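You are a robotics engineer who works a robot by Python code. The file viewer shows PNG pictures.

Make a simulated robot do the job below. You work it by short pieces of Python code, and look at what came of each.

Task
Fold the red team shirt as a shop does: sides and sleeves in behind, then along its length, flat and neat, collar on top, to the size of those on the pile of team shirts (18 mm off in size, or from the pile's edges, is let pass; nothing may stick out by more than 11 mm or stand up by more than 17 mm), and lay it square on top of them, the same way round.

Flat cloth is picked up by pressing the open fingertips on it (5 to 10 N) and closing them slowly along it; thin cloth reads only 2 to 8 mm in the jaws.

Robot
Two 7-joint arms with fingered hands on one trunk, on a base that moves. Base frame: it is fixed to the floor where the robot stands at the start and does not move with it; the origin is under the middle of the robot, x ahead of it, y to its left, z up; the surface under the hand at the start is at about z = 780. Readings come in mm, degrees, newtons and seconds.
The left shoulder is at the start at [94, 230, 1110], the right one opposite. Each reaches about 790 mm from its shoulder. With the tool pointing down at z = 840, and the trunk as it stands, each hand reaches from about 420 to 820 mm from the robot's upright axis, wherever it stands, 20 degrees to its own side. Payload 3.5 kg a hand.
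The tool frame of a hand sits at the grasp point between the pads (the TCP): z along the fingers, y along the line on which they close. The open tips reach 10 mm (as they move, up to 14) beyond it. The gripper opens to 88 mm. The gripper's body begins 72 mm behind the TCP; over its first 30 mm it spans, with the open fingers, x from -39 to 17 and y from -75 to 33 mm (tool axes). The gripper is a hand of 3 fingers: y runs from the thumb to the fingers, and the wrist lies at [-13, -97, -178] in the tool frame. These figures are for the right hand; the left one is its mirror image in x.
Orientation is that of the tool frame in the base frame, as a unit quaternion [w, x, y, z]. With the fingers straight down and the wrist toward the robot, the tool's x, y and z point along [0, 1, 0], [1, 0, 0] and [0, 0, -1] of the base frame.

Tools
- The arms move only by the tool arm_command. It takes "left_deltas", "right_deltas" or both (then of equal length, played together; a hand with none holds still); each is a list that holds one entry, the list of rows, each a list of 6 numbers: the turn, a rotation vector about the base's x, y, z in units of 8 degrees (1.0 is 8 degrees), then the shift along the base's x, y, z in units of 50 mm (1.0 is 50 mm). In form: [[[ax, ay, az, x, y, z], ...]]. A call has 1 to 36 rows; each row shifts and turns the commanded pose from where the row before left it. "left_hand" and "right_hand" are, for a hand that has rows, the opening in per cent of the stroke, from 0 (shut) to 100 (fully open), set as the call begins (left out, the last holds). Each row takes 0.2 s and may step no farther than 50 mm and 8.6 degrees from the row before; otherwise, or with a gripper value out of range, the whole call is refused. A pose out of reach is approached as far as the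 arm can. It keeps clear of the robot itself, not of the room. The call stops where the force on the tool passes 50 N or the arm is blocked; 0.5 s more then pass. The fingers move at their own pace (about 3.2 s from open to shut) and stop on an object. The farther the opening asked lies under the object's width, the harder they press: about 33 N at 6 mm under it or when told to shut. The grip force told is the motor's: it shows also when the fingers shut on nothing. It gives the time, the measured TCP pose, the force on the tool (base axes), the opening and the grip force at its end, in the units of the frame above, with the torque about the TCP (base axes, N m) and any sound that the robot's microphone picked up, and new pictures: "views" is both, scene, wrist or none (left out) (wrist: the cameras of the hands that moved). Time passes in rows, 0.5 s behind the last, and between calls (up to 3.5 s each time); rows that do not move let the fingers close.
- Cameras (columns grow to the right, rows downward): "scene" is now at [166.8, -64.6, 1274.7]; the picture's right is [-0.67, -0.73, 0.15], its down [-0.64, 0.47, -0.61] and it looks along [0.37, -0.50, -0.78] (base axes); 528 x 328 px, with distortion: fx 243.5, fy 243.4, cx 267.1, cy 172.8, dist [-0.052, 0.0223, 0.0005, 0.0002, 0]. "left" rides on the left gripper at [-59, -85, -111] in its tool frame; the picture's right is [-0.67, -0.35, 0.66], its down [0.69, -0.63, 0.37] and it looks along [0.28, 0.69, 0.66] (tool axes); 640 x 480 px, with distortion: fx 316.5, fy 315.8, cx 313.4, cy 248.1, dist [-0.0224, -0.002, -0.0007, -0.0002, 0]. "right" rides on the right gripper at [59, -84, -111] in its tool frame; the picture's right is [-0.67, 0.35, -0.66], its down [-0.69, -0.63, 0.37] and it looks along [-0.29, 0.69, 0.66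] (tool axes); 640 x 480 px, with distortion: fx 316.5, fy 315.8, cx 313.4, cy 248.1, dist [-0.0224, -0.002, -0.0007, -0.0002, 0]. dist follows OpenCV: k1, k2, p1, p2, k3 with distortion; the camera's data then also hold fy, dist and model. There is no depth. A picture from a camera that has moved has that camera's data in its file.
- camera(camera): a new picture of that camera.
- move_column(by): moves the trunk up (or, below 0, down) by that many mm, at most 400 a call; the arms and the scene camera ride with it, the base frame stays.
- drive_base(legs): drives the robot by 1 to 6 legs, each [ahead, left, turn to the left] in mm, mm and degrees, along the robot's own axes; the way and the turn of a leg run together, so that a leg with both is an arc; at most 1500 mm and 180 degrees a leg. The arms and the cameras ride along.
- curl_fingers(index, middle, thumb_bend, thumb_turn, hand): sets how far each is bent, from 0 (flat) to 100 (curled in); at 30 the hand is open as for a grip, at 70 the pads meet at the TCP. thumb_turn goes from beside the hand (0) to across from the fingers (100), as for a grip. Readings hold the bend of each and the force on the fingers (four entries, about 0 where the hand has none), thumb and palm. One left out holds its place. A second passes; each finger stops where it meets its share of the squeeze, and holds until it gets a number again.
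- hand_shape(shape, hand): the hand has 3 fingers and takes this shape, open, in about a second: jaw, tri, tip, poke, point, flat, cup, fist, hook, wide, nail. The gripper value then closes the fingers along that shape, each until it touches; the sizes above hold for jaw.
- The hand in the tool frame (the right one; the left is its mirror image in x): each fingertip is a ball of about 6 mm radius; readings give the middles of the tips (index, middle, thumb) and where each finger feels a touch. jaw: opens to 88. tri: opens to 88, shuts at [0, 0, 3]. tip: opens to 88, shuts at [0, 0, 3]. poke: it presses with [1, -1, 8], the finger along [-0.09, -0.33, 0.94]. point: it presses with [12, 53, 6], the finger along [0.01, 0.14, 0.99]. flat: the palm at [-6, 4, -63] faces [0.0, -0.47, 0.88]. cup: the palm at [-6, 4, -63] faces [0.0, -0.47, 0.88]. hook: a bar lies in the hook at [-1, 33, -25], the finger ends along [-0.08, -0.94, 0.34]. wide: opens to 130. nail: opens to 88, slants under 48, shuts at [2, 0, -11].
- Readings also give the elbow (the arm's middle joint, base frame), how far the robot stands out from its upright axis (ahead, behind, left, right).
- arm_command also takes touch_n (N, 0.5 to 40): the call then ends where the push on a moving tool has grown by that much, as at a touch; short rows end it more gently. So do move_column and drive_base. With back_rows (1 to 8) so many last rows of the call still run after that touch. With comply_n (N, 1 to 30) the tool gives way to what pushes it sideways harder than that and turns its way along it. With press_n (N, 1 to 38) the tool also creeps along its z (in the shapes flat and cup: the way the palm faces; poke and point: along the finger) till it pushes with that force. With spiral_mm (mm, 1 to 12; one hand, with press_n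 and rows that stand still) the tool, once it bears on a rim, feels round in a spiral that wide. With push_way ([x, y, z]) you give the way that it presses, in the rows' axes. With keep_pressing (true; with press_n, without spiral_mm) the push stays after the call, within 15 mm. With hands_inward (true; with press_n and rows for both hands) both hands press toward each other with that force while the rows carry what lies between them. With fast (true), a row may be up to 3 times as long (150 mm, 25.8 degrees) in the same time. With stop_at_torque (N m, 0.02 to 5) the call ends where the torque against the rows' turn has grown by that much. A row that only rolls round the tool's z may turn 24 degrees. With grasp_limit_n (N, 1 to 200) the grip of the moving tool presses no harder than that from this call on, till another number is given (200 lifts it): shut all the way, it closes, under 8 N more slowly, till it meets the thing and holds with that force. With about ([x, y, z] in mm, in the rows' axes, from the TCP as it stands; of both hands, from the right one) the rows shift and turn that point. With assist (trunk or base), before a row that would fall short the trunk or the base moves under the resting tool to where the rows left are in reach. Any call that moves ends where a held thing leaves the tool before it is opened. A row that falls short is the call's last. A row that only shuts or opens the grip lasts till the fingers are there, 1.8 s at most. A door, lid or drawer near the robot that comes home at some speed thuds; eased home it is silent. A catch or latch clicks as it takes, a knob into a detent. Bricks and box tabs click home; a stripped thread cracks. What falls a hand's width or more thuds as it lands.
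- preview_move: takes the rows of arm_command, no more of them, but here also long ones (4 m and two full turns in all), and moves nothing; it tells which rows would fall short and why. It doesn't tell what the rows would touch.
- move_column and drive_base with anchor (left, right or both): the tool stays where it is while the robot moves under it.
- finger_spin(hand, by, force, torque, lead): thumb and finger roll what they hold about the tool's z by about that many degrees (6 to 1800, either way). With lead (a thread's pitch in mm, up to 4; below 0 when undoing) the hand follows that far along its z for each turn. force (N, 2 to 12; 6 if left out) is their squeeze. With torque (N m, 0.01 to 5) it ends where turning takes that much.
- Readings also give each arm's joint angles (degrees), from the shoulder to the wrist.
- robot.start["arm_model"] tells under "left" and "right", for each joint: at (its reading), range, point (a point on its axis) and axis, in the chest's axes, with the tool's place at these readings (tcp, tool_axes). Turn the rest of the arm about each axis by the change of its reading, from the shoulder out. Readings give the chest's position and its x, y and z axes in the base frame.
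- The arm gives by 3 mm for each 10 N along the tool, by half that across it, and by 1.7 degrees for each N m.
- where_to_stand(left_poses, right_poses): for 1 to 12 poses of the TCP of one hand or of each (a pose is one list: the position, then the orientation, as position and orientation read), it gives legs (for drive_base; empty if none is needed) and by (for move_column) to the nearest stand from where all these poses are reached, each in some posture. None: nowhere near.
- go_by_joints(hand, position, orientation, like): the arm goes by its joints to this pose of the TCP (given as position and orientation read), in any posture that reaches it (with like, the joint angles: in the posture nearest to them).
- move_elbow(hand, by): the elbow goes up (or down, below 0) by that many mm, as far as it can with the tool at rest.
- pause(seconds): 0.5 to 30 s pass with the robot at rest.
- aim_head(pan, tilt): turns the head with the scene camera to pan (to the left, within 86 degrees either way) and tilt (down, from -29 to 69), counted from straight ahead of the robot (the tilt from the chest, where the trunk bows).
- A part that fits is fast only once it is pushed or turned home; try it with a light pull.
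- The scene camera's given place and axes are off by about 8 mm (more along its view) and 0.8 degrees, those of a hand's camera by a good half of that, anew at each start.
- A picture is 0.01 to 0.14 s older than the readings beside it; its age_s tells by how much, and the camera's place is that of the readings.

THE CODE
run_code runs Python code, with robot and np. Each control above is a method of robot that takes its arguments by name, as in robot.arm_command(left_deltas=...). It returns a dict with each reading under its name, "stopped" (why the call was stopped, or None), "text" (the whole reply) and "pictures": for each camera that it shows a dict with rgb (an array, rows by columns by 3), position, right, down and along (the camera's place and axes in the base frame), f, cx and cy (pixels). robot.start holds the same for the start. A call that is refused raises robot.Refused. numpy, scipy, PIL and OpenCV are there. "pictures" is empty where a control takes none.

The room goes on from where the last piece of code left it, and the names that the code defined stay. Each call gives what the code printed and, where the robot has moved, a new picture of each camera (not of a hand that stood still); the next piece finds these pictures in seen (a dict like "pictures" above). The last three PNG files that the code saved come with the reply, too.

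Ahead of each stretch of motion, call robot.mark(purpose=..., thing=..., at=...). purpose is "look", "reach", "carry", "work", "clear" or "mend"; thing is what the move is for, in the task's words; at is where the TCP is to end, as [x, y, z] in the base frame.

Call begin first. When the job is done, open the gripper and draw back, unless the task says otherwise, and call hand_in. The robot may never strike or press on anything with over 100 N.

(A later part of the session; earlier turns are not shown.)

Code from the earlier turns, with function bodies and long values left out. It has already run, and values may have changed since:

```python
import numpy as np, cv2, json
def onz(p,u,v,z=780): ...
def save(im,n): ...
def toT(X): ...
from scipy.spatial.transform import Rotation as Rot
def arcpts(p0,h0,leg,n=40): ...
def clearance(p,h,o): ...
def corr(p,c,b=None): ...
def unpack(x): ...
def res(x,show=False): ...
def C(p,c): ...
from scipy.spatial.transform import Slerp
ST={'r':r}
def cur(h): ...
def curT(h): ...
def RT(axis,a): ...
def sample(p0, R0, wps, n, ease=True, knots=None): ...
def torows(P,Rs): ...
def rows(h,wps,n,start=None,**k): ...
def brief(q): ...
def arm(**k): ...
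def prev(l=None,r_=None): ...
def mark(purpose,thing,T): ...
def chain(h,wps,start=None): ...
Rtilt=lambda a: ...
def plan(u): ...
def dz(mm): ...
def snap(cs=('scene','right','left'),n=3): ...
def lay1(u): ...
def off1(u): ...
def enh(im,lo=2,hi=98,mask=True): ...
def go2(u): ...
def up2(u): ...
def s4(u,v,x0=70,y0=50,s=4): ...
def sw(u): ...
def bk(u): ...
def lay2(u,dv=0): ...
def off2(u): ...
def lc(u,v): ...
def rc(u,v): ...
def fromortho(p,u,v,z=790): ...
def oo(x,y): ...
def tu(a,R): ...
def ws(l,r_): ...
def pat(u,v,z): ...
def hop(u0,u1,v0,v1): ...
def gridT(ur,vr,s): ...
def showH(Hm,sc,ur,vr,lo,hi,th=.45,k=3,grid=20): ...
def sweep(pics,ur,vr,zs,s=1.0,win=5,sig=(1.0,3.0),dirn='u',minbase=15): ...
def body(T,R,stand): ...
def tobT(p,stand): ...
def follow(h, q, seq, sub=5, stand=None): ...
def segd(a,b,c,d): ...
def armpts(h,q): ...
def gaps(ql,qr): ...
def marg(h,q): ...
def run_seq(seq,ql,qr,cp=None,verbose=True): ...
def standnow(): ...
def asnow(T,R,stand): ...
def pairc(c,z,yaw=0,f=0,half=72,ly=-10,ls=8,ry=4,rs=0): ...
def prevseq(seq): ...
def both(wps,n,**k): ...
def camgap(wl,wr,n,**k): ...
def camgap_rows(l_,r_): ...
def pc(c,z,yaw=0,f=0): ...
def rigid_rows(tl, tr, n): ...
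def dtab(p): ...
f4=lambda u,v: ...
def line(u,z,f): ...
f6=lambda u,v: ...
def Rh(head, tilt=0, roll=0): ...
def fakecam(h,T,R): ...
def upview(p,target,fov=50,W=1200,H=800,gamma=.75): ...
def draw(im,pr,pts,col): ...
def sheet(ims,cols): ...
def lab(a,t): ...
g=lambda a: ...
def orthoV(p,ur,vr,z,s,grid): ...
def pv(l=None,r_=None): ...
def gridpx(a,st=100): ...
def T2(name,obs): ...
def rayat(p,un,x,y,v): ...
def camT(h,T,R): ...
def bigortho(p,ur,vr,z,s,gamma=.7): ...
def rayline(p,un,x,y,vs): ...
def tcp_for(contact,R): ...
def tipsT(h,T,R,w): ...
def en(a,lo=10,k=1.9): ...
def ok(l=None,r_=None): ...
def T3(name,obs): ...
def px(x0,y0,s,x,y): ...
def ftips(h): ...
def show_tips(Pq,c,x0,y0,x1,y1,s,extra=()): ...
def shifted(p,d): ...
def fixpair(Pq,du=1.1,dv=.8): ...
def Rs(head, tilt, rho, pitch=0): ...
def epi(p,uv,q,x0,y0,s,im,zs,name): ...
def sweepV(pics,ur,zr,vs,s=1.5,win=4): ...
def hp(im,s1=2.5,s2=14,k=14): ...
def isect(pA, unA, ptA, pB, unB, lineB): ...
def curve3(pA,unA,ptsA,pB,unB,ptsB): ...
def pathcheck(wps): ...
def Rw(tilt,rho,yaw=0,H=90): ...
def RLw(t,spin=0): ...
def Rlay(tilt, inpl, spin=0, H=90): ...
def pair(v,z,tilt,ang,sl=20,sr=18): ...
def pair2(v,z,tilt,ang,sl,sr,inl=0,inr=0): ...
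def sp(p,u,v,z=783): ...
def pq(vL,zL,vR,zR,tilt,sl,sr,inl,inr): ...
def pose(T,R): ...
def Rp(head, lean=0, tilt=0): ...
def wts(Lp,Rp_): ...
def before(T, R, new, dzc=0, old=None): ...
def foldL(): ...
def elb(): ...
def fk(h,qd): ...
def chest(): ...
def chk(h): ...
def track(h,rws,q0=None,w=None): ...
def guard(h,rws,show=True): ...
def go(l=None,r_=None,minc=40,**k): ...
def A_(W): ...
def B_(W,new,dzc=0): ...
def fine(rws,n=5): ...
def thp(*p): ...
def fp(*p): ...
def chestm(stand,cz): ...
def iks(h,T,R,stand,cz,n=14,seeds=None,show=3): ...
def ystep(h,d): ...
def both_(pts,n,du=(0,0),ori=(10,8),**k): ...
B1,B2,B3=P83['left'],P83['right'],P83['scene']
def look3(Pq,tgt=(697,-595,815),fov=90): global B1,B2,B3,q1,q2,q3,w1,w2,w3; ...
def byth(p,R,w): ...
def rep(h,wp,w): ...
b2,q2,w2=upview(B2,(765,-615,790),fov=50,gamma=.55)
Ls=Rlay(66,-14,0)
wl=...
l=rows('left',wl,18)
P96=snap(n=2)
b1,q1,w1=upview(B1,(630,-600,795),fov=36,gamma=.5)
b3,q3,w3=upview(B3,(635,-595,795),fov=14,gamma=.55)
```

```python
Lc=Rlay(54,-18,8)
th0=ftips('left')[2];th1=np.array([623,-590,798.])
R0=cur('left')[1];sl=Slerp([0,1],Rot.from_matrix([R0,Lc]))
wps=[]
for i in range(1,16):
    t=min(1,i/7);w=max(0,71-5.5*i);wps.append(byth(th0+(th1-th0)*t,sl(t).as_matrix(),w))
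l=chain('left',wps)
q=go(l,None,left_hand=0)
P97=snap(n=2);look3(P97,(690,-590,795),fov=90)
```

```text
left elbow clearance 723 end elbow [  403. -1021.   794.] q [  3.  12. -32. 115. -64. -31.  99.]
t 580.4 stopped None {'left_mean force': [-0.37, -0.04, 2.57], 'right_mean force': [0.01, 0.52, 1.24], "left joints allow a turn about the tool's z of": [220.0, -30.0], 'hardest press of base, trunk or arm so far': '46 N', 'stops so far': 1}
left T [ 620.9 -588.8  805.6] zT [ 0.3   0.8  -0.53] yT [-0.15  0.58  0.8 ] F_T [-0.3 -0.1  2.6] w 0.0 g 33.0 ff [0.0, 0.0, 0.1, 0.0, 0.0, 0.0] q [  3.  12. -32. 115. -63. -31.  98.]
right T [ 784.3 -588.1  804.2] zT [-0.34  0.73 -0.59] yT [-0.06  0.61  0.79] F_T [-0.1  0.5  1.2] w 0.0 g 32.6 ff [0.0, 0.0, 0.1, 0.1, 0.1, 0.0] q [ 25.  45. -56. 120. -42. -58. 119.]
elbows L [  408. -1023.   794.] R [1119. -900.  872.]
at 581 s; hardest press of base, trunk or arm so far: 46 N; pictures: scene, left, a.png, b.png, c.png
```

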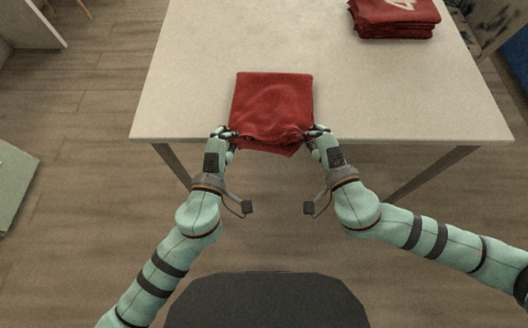

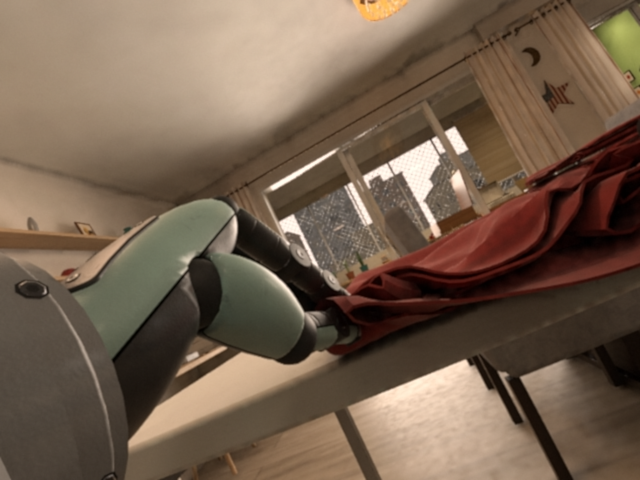

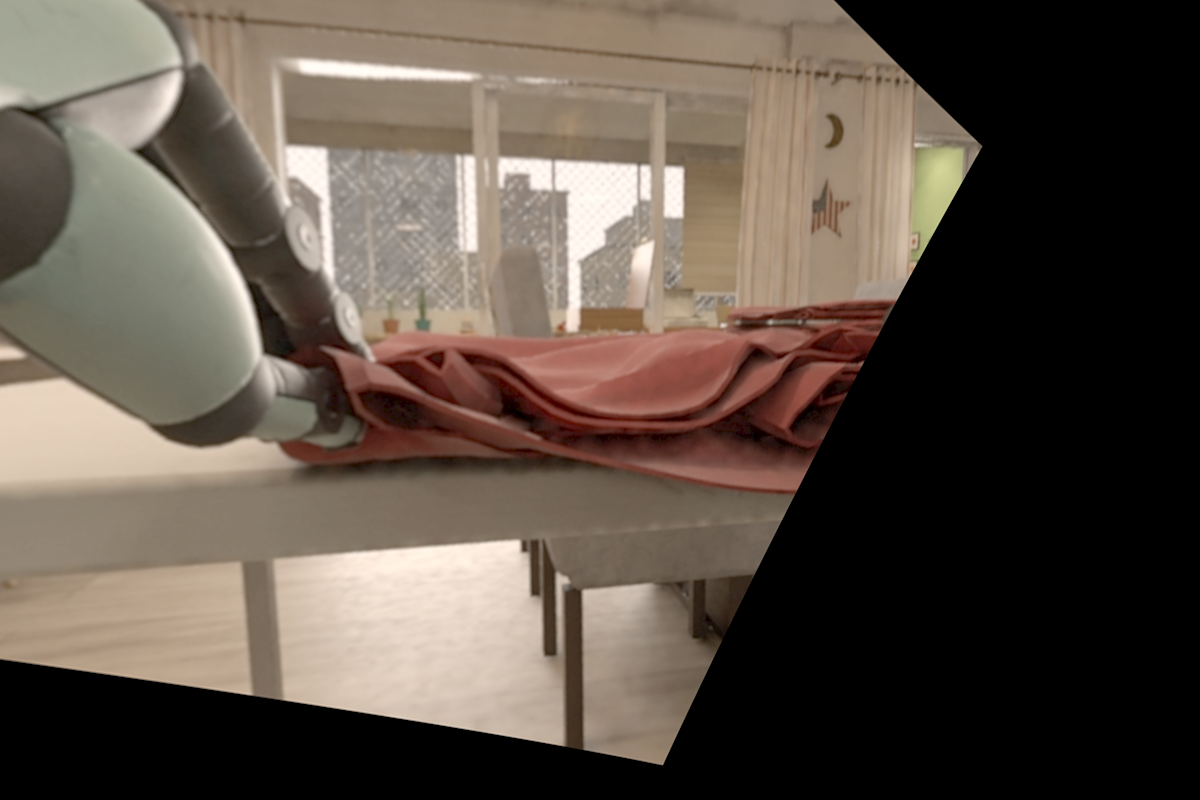

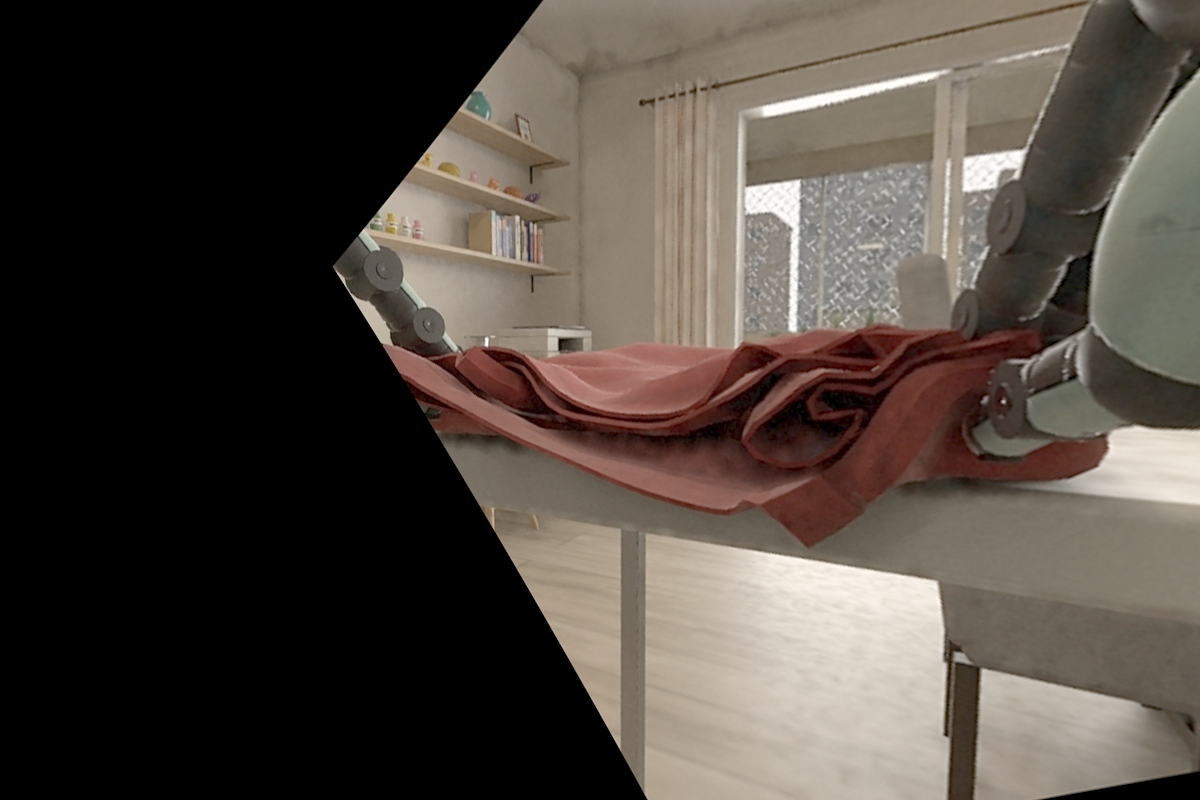

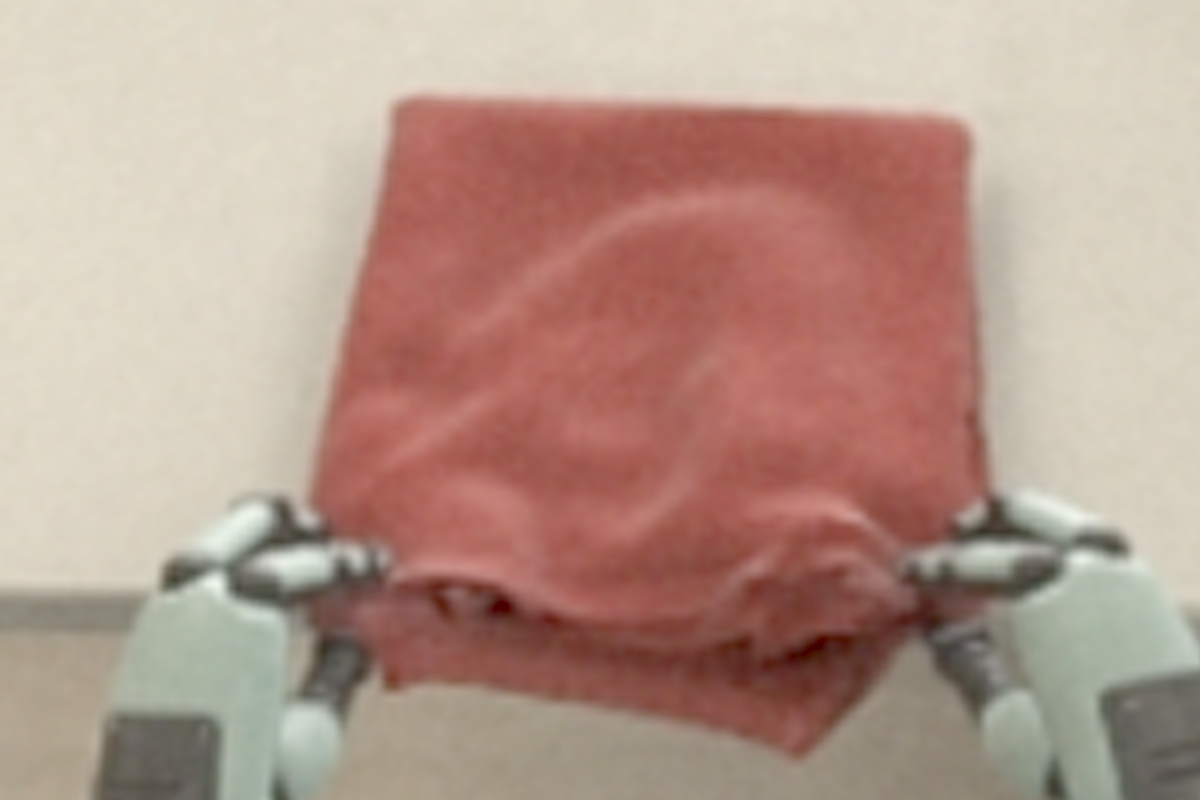

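```python
mark('carry','folded red shirt',(990,-129,862))
l=rows('left',[(np.array([619,-580,835.]),Rlay(46,-18,4)),(np.array([619,-555,885.]),Rlay(32,-18,0))],9)
r=rows('right',[(np.array([787,-580,835.]),Rlay(45,19,2)),(np.array([789,-555,885.]),Rlay(32,18,0))],9)
print(camgap_rows(l,r))
q=go(l,r)
P98=snap(n=2);look3(P98,(703,-550,865),fov=100)
```

```text
[118. 120. 122. 124. 125. 126. 126. 126. 126.]
left elbow clearance 724 end elbow [ 372. -890.  820.] q [ 26.  20. -26. 129.  16. -78.  69.]
right elbow clearance 786 end elbow [1116. -830.  914.] q [ 40.  47. -44. 131.  18. -79. 101.]
t 582.8 stopped None {"left joints allow a turn about the tool's z of": [70.0, -40.0], "right joints allow a turn about the tool's z of": [70.0, -310.0], 'hardest press of base, trunk or arm so far': '46 N', 'stops so far': 1}
left T [ 618.8 -554.8  884.8] zT [ 0.31  0.5  -0.81] yT [0.01 0.85 0.53] F_T [-0.1 -2.1 -0.8] w 0.0 g 32.7 ff [0.1, 0.0, 0.1, 0.0, 0.1, 0.1] q [ 26.  20. -26. 129.  16. -78.  68.]
right T [ 788.7 -553.9  884.9] zT [-0.31  0.51 -0.81] yT [0.   0.85 0.53] F_T [-0.8  1.1  2.1] w 0.0 g 33.0 ff [0.0, 0.0, 0.1, 0.0, 0.0, 0.0] q [ 40.  46. -44. 131.  17. -80. 101.]
elbows L [ 373. -890.  820.] R [1114. -831.  909.]
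at 583 s; hardest press of base, trunk or arm so far: 46 N; pictures: scene, right, left, a.png, b.png, c.png
```

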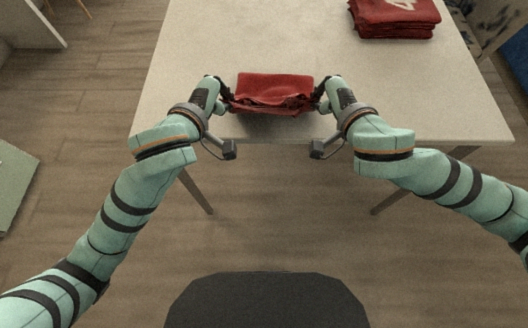

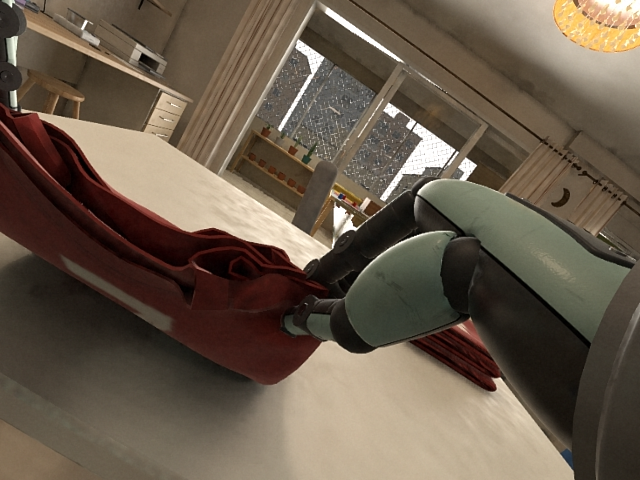

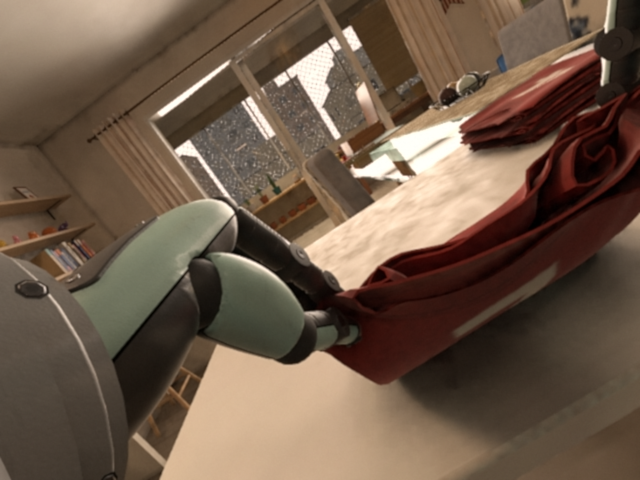

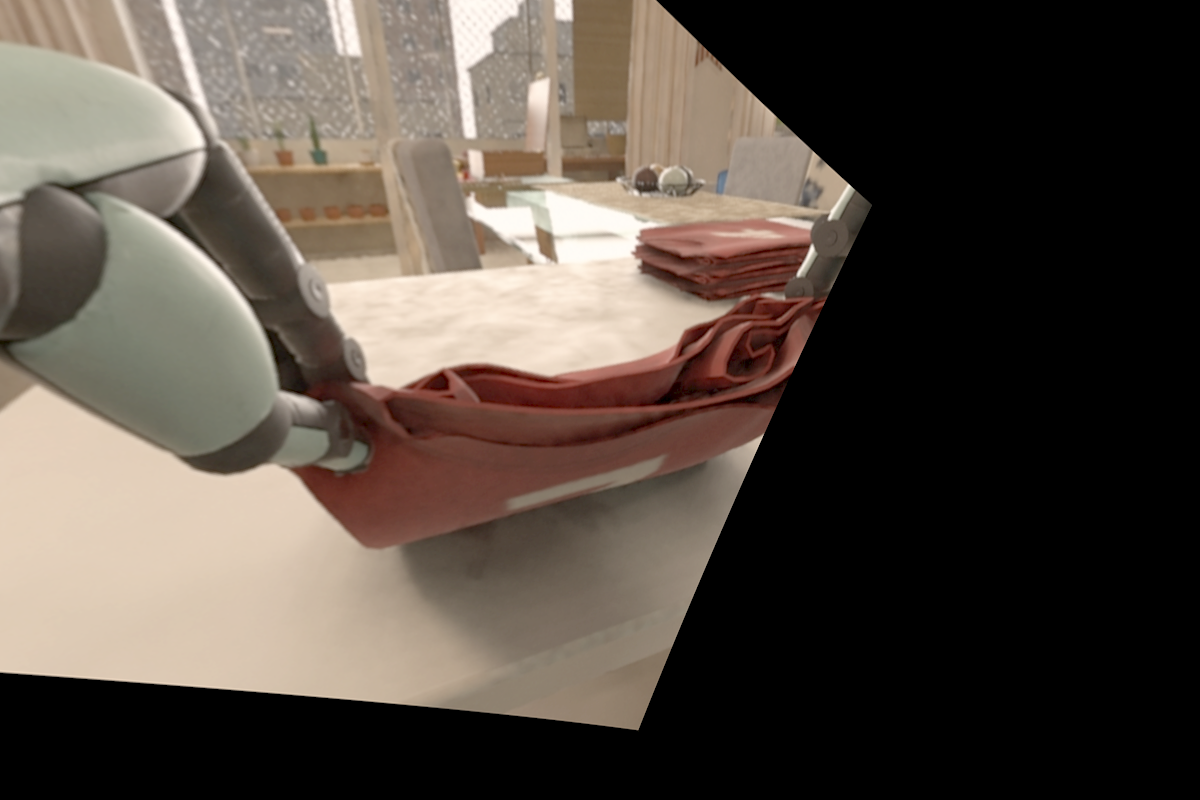

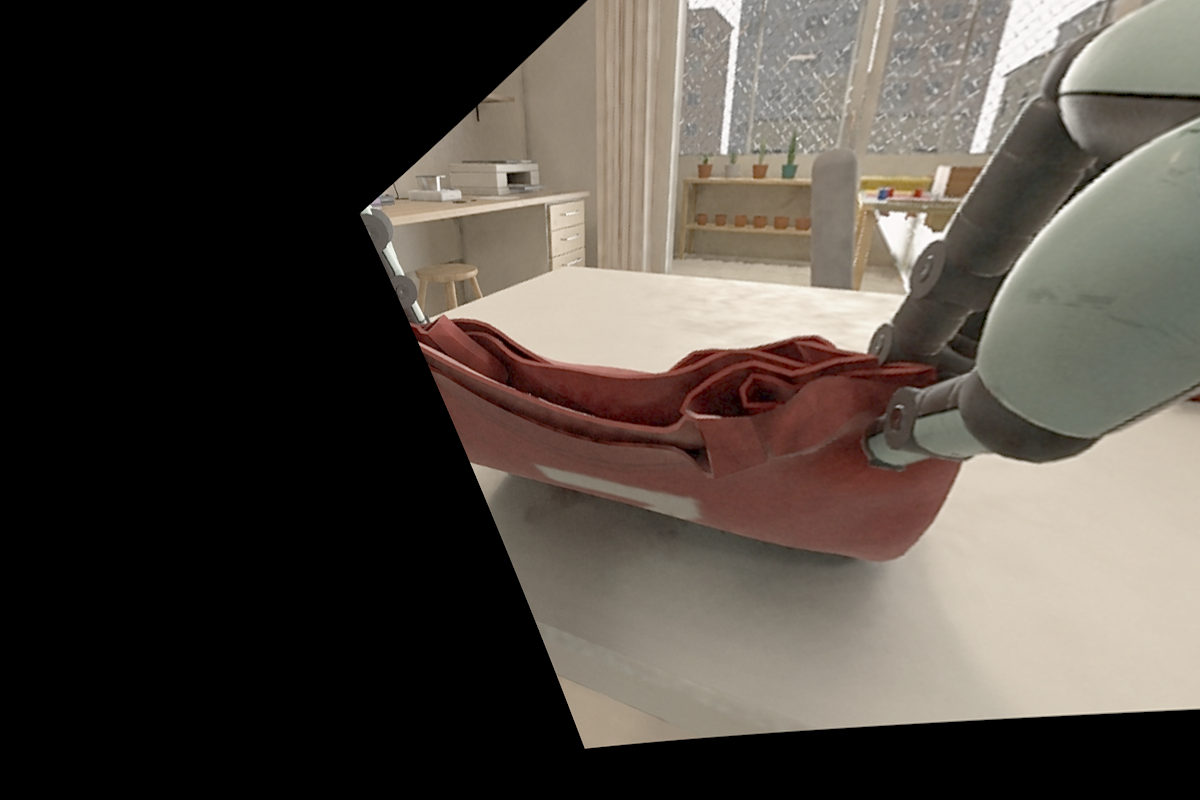

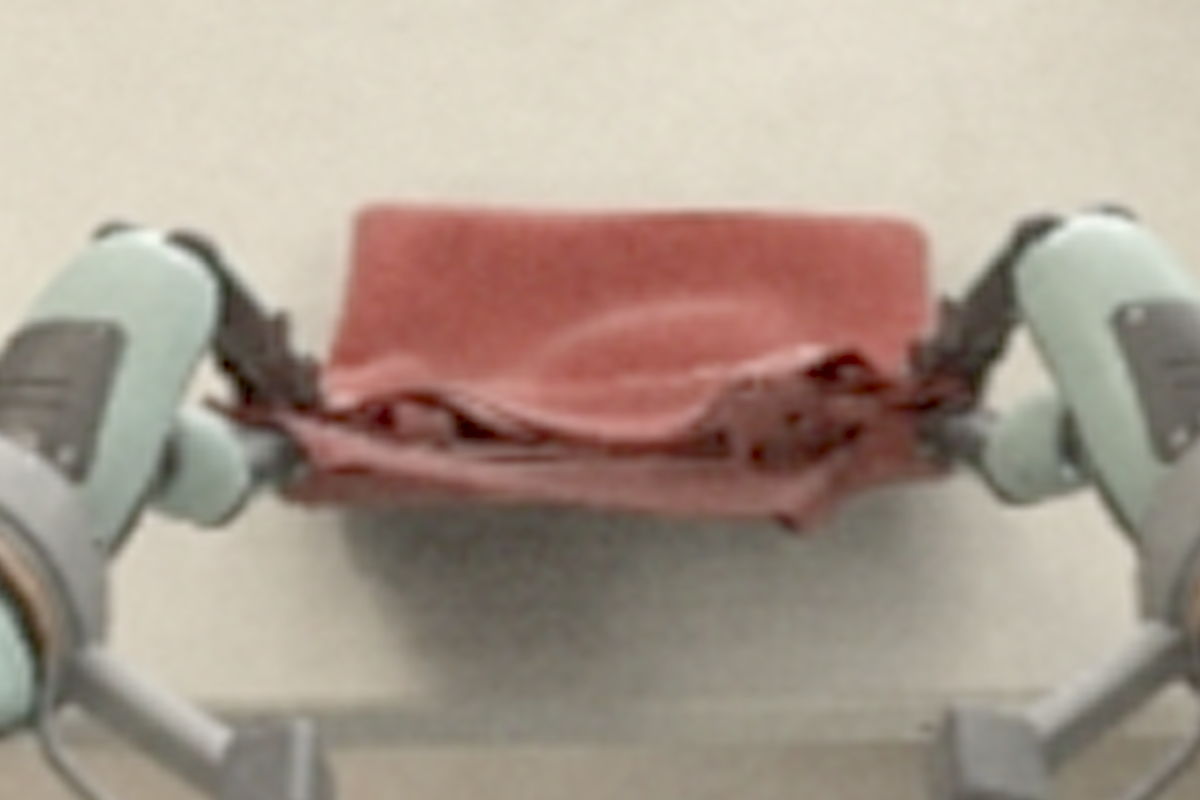

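```python
qL=np.array(ST['r']['left_joint angles']);qR=np.array(ST['r']['right_joint angles'])
def Rl(h,tilt,inpl=18,H=182,spin=0):
    s=1 if h=='right' else -1
    return Rlay(tilt,s*inpl,s*spin,H)
for cz in (1150,1220,1290):
    print('chest',cz)
    for T_,t in [((1170,-208,1075),0),((1090,-211,950),-22),((985,-214,862),-45)]:
        iks('left',T_,Rl('left',t),(1575,-108,182),cz,seeds=[[50,50,-40,120,60,-80,60],[90,50,-70,100,90,-80,70]],show=2)
```

```text
chest 1150
   left err 0.0 marg 4 [ 92.  68. -58. 140.  98. -96. 131.] elbow [1290. -557. 1215.]
   left err 0.0 marg 36 [  68.   50.  -49.  108.  100. -100.  107.] elbow [1264. -519. 1080.]
   left err 0.0 marg 35 [ 83.  58. -70. 109. 101. -80. 103.] elbow [1259. -528. 1154.]
   left err 0.0 marg 33 [  77.   19.  -38.   35.  103. -110.   71.] elbow [1214. -363. 1064.]
chest 1220
   left err 0.0 marg 6 [  63.   56.  -48.  138.   85. -107.  127.] elbow [1300. -548. 1169.]
   left err 0.0 marg 43 [ 57.  43. -51. 101.  89. -93.  98.] elbow [1291. -506. 1107.]
   left err 0.0 marg 42 [ 67.  49. -65. 102.  91. -80.  98.] elbow [1278. -516. 1158.]
   left err 5.4 marg 9 [ 78.  11. -75.  11. 127. -84.  47.] elbow [1232. -315. 1139.]
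   left err 5.4 marg 9 [ 76.  10. -57.  11. 109. -87.  48.] elbow [1232. -315. 1139.]
chest 1290
   left err 0.0 marg 11 [  41.   45.  -44.  133.   69. -106.  114.] elbow [1351. -530. 1145.]
   left err 0.0 marg 11 [ 58.  56. -63. 133.  66. -91. 123.] elbow [1326. -553. 1231.]
   left err 0.0 marg 53 [ 51.  39. -58.  91.  80. -80.  88.] elbow [1311. -491. 1159.]
   left err 0.0 marg 53 [ 59.  43. -71.  91.  83. -70.  90.] elbow [1295. -498. 1199.]
   left err 16.1 marg 9 [ 66.   7. -61.  11. 103. -68.  42.] elbow [1263. -315. 1178.]
at 583 s; hardest press of base, trunk or arm so far: 46 N; pictures: none, as the robot has not moved
```

```python
l=rows('left',[(np.array([619,-535,950.]),Rlay(16,-18,0)),(np.array([619,-528,1035.]),Rlay(2,-18,0))],12)
r=rows('right',[(np.array([789,-535,950.]),Rlay(16,18,0)),(np.array([789,-528,1035.]),Rlay(2,18,0))],12)
q=go(l,r)
q=robot.move_column(by=50);ST['r']=q;brief(q);elb();print(q['chest position'])
P99=snap(n=3)
B1,B2,B3=P99['left'],P99['right'],P99['scene']
b3,q3,w3=upview(B3,(704,-528,990),fov=42,gamma=.55);save(b3,'c.png')
b1,q1,w1=upview(B1,(704,-528,1020),fov=100,gamma=.55);save(b1,'a.png')
b2,q2,w2=upview(B2,(704,-528,1020),fov=100,gamma=.55);save(b2,'b.png')
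```

```text
left elbow clearance 750 end elbow [ 461. -724.  941.] q [  66.   11.   -3.  113.   95. -164.  115.]
right elbow clearance 843 end elbow [1085. -724. 1054.] q [  75.   50.  -32.  115.   94. -112.  108.]
t 585.7 stopped None {"left joints allow a turn about the tool's z of": [130.0, -90.0], "right joints allow a turn about the tool's z of": [90.0, -130.0], 'hardest press of base, trunk or arm so far': '46 N', 'stops so far': 1}
left T [ 618.9 -526.9 1034.7] zT [ 0.31  0.03 -0.95] yT [0.   1.   0.04] F_T [ 0.8 -1.3 -0.5] w 0.0 g 32.9 ff [0.0, 0.1, 0.0, 0.1, 0.0, 0.1] q [  67.   24.  -12.  113.   94. -146.  112.]
right T [ 789.  -527.7 1035.4] zT [-0.31  0.03 -0.95] yT [-0.    1.    0.04] F_T [ 0.  -1.6  0.9] w 0.0 g 32.7 ff [0.0, 0.0, 0.0, 0.0, 0.0, 0.0] q [  76.   51.  -33.  115.   94. -111.  108.]
elbows L [ 405. -715.  966.] R [1088. -725. 1058.]
t 587.0 stopped None {'hardest press of base, trunk or arm so far': '46 N', 'stops so far': 1}
left T [ 619.  -526.3 1083.7] zT [ 0.31  0.03 -0.95] yT [0.   1.   0.03] F_T [ 0.6 -0.8  0.4] w 0.0 g 33.0 ff [0.1, 0.0, 0.0, 0.0, 0.1, 0.0] q [  79.   51.  -44.  109.   90. -100.  105.]
right T [ 789.2 -526.8 1083.7] zT [-0.31  0.03 -0.95] yT [-0.    1.    0.04] F_T [-0.8 -1.3  1. ] w 0.0 g 33.1 ff [0.0, 0.0, 0.1, 0.1, 0.0, 0.0] q [ 84.  59. -52. 111.  92. -90. 103.]
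elbows L [ 306. -739. 1143.] R [1107. -754. 1176.]
[393.3, -1199.8, 1151.7]
at 588 s; hardest press of base, trunk or arm so far: 46 N; pictures: scene, right, left, c.png, a.png, b.png
```

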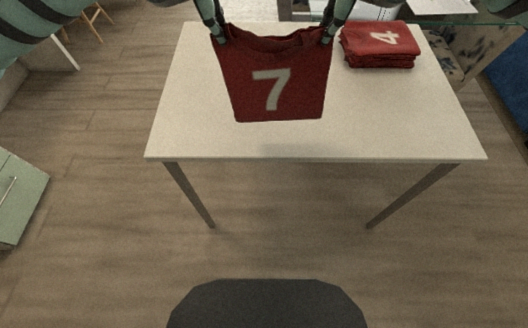

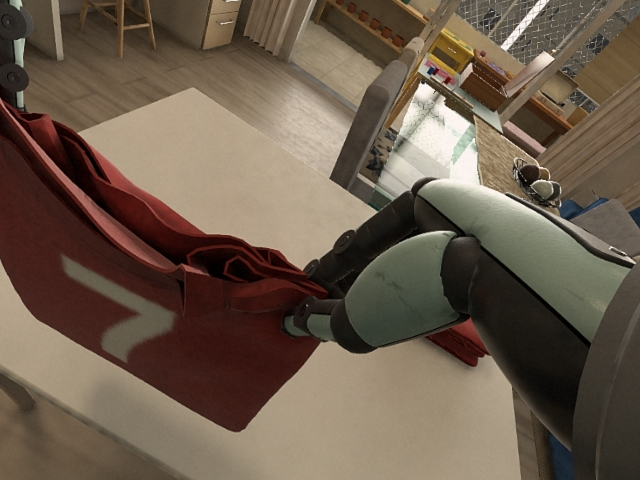

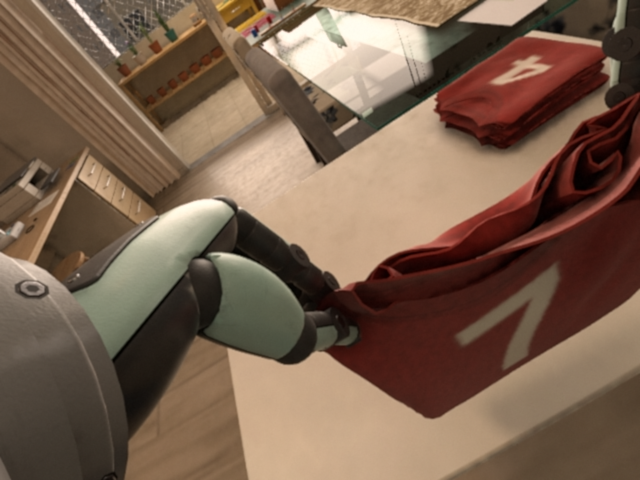

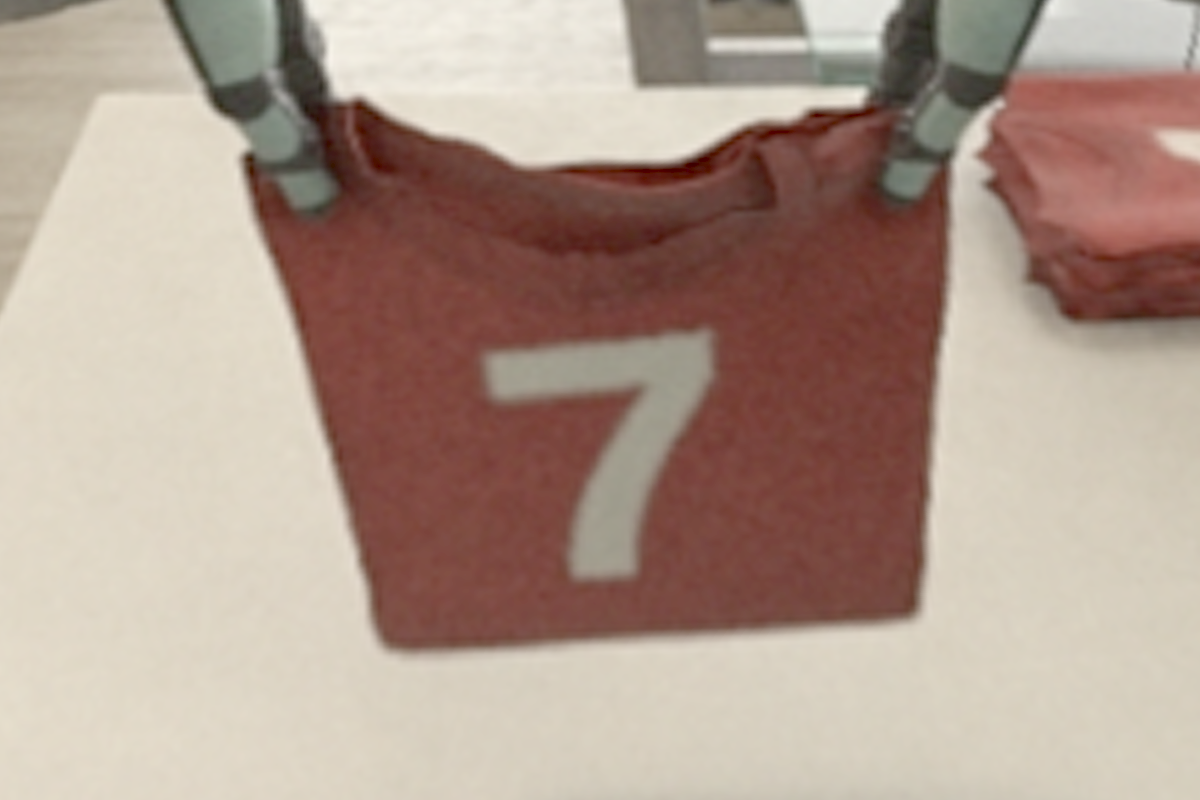

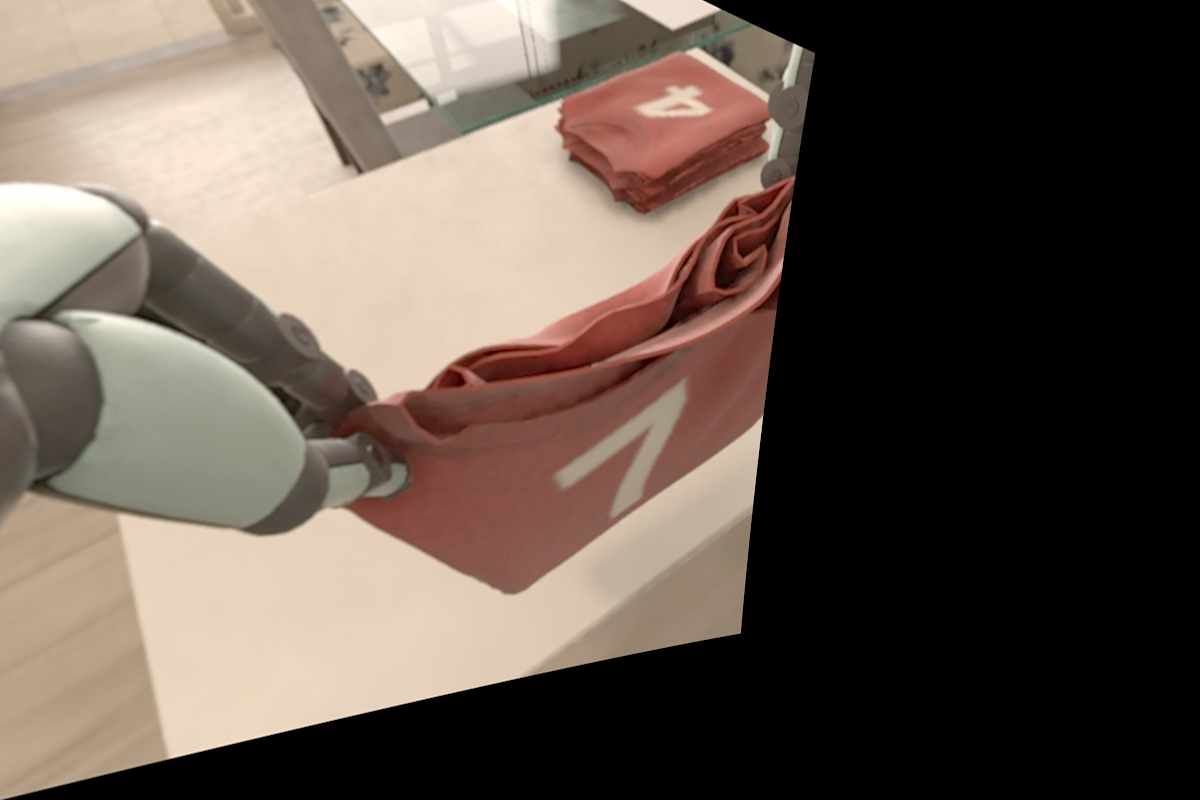

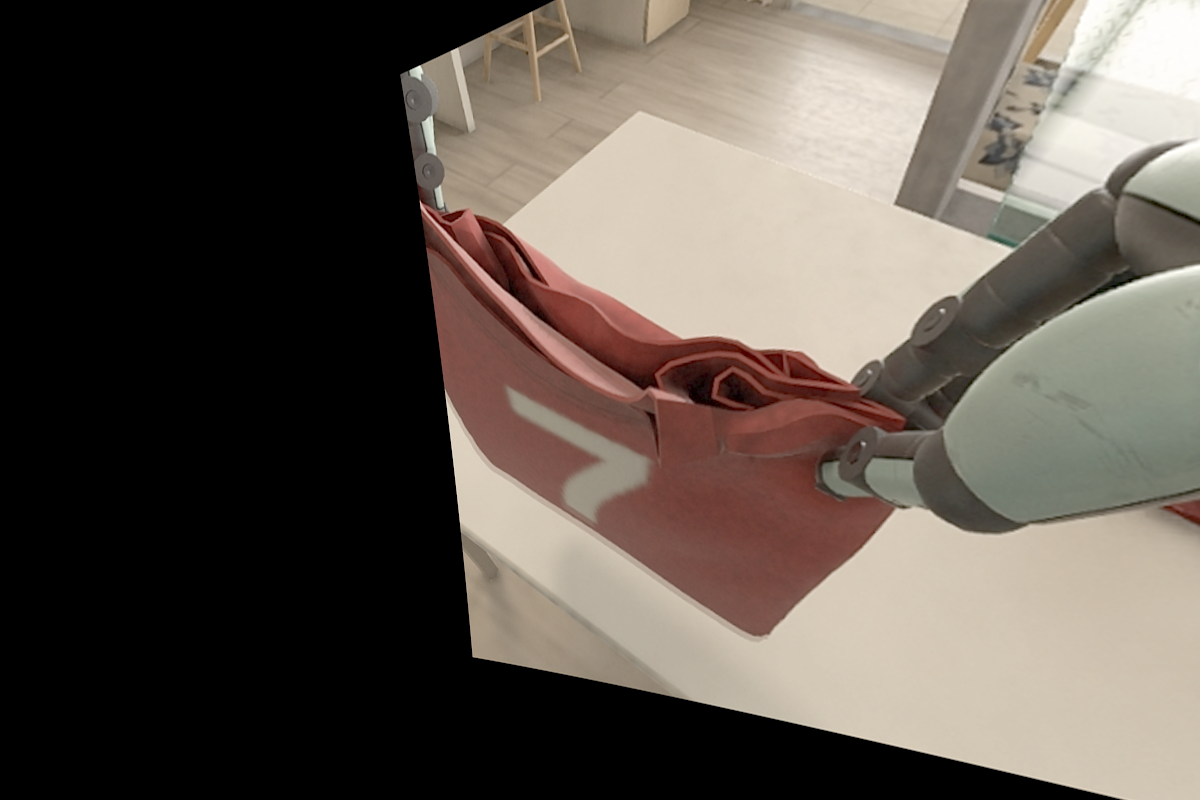

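```python
P100=snap(n=2)
B1,B2,B3=P100['left'],P100['right'],P100['scene']
b3,q3,w3=upview(B3,(704,-528,990),fov=42,gamma=.55);save(b3,'c.png')
b1,q1,w1=upview(B1,(704,-528,1020),fov=100,gamma=.55);save(b1,'a.png')
b2,q2,w2=upview(B2,(704,-528,1020),fov=100,gamma=.55);save(b2,'b.png')
```

```text
at 588 s; hardest press of base, trunk or arm so far: 46 N; pictures: c.png, a.png, b.png
```

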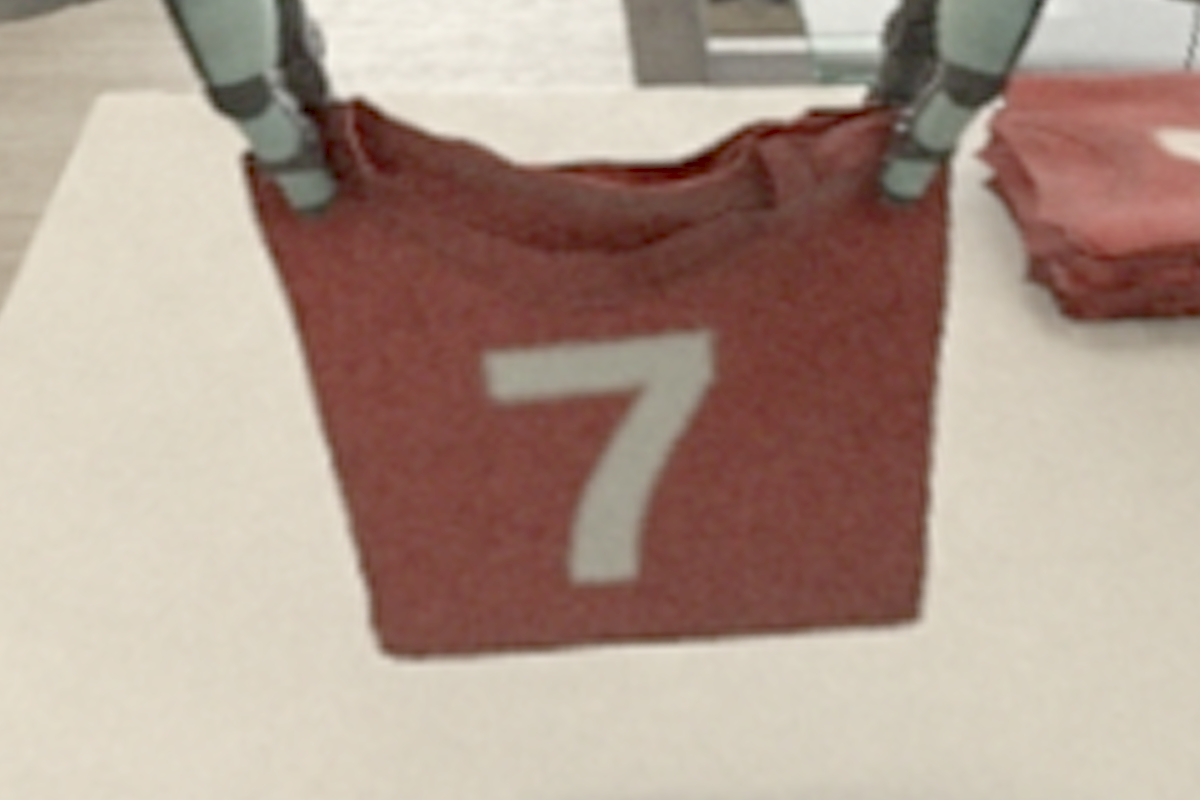

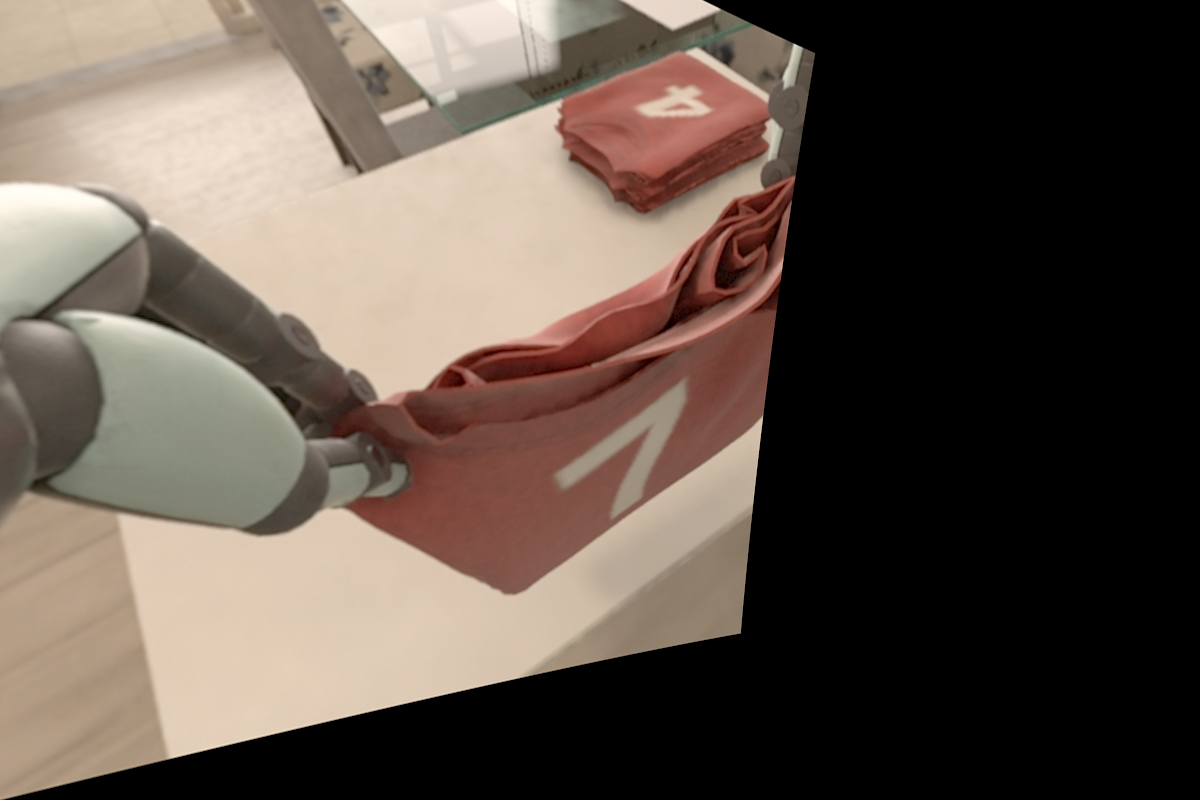

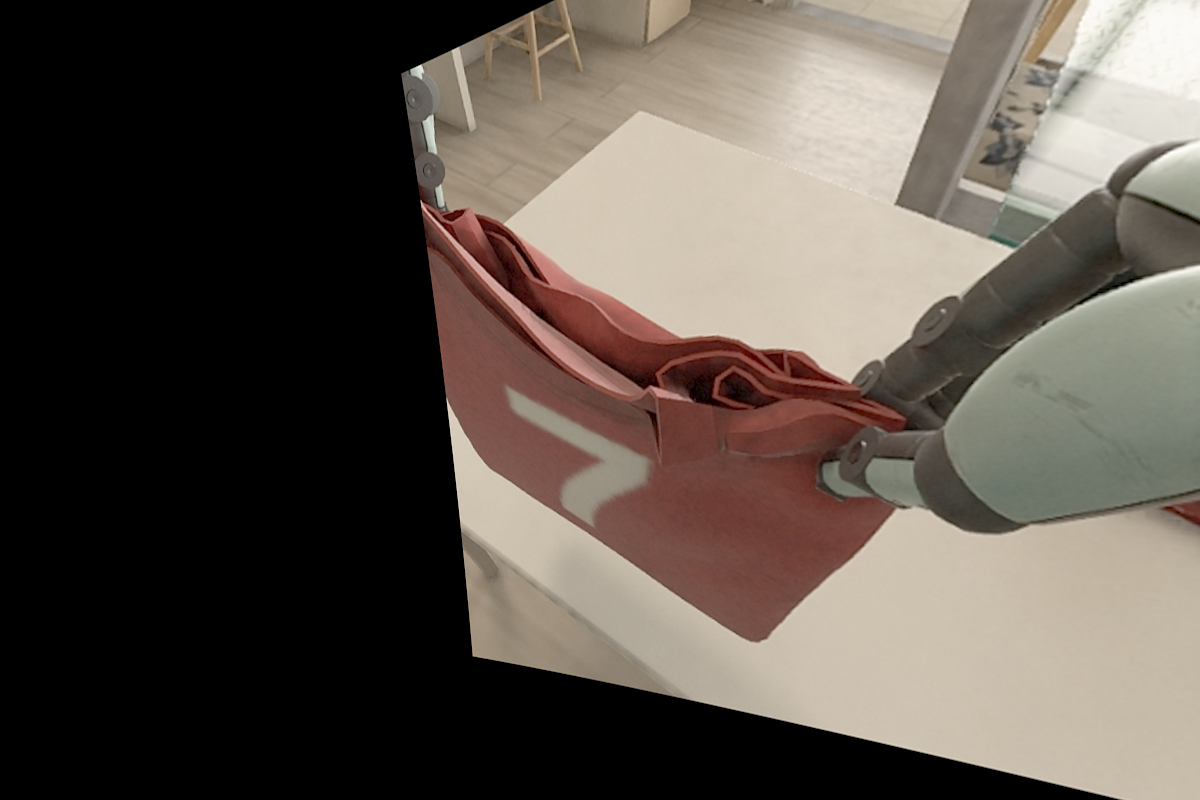

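```python
T2('BL',[(B1,w1,513,593),(B2,w2,490,466),(B3,w3,385,650)])
T2('BR',[(B2,w2,762,640),(B3,w3,918,618)])
T2('7 TL',[(B1,w1,554,478),(B2,w2,507,387),(B3,w3,480,354)])
T2('7 TR',[(B1,w1,686,378),(B2,w2,647,455),(B3,w3,712,328)])
T2('7 BL',[(B1,w1,611,519),(B2,w2,560,503),(B3,w3,571,586)])
T2('L tip',[(B1,w1,406,393),(B3,w3,356,100)])
T2('R tip',[(B2,w2,655,388),(B3,w3,760,145)])
T2('R tip front',[(B2,w2,661,463),(B3,w3,775,207)])
print('left edge',[rayat(B3,w3,x,y,-530) for x,y in [(243,157),(260,220),(300,335),(340,480),(378,630)]])
print('right edge',[rayat(B3,w3,x,y,-530) for x,y in [(950,170),(945,300),(933,450),(920,610)]])
print('bottom',[rayat(B3,w3,x,y,-530) for x,y in [(400,658),(650,641),(905,623)]])
print('thumbs',rayat(B3,w3,313,195,-533),rayat(B3,w3,902,185,-533),ftips('left')[2].round(),ftips('right')[2].round())
# the pile's number, for comparing places
b4,q4,w4=upview(B3,(1080,-128,837),fov=26,gamma=.6);save(b4,'a.png')
```

```text
BL [ 626.  -547.   888.2] [0.1, 0.4, 0.5]
BR [ 821.7 -540.9  893.8] [1.5, 1.5]
7 TL [ 667.6 -547.5 1023.9] [1.7, 1.7, 1.8]
7 TR [ 737.  -545.1 1032.7] [1.0, 1.0, 0.8]
7 BL [ 693.5 -552.4  928.1] [1.2, 1.8, 1.0]
L tip [ 637.1 -544.7 1112.4] [0.4, 0.4]
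R tip [ 744.7 -564.4 1109.5] [0.9, 0.9]
R tip front [ 750.8 -570.5 1092.9] [0.9, 0.9]
left edge [array([ 600.8, -530. , 1086.1]), array([ 602.6, -530. , 1064.2]), array([ 609.1, -530. , 1020.6]), array([ 614.9, -530. ,  957.5]), array([ 620.8, -530. ,  880.1])]
right edge [array([ 807. , -530. , 1078.7]), array([ 812.4, -530. , 1030.9]), array([ 817.5, -530. ,  967.1]), array([ 823.8, -530. ,  886. ])]
bottom [array([ 627.7, -530. ,  863.9]), array([ 723. , -530. ,  871.1]), array([ 819.1, -530. ,  878.8])]
thumbs [ 620.  -533.  1074.7] [ 792.7 -533.  1075.6] [ 621. -538. 1081.] [ 788. -538. 1081.]
at 588 s; hardest press of base, trunk or arm so far: 46 N; pictures: a.png
```

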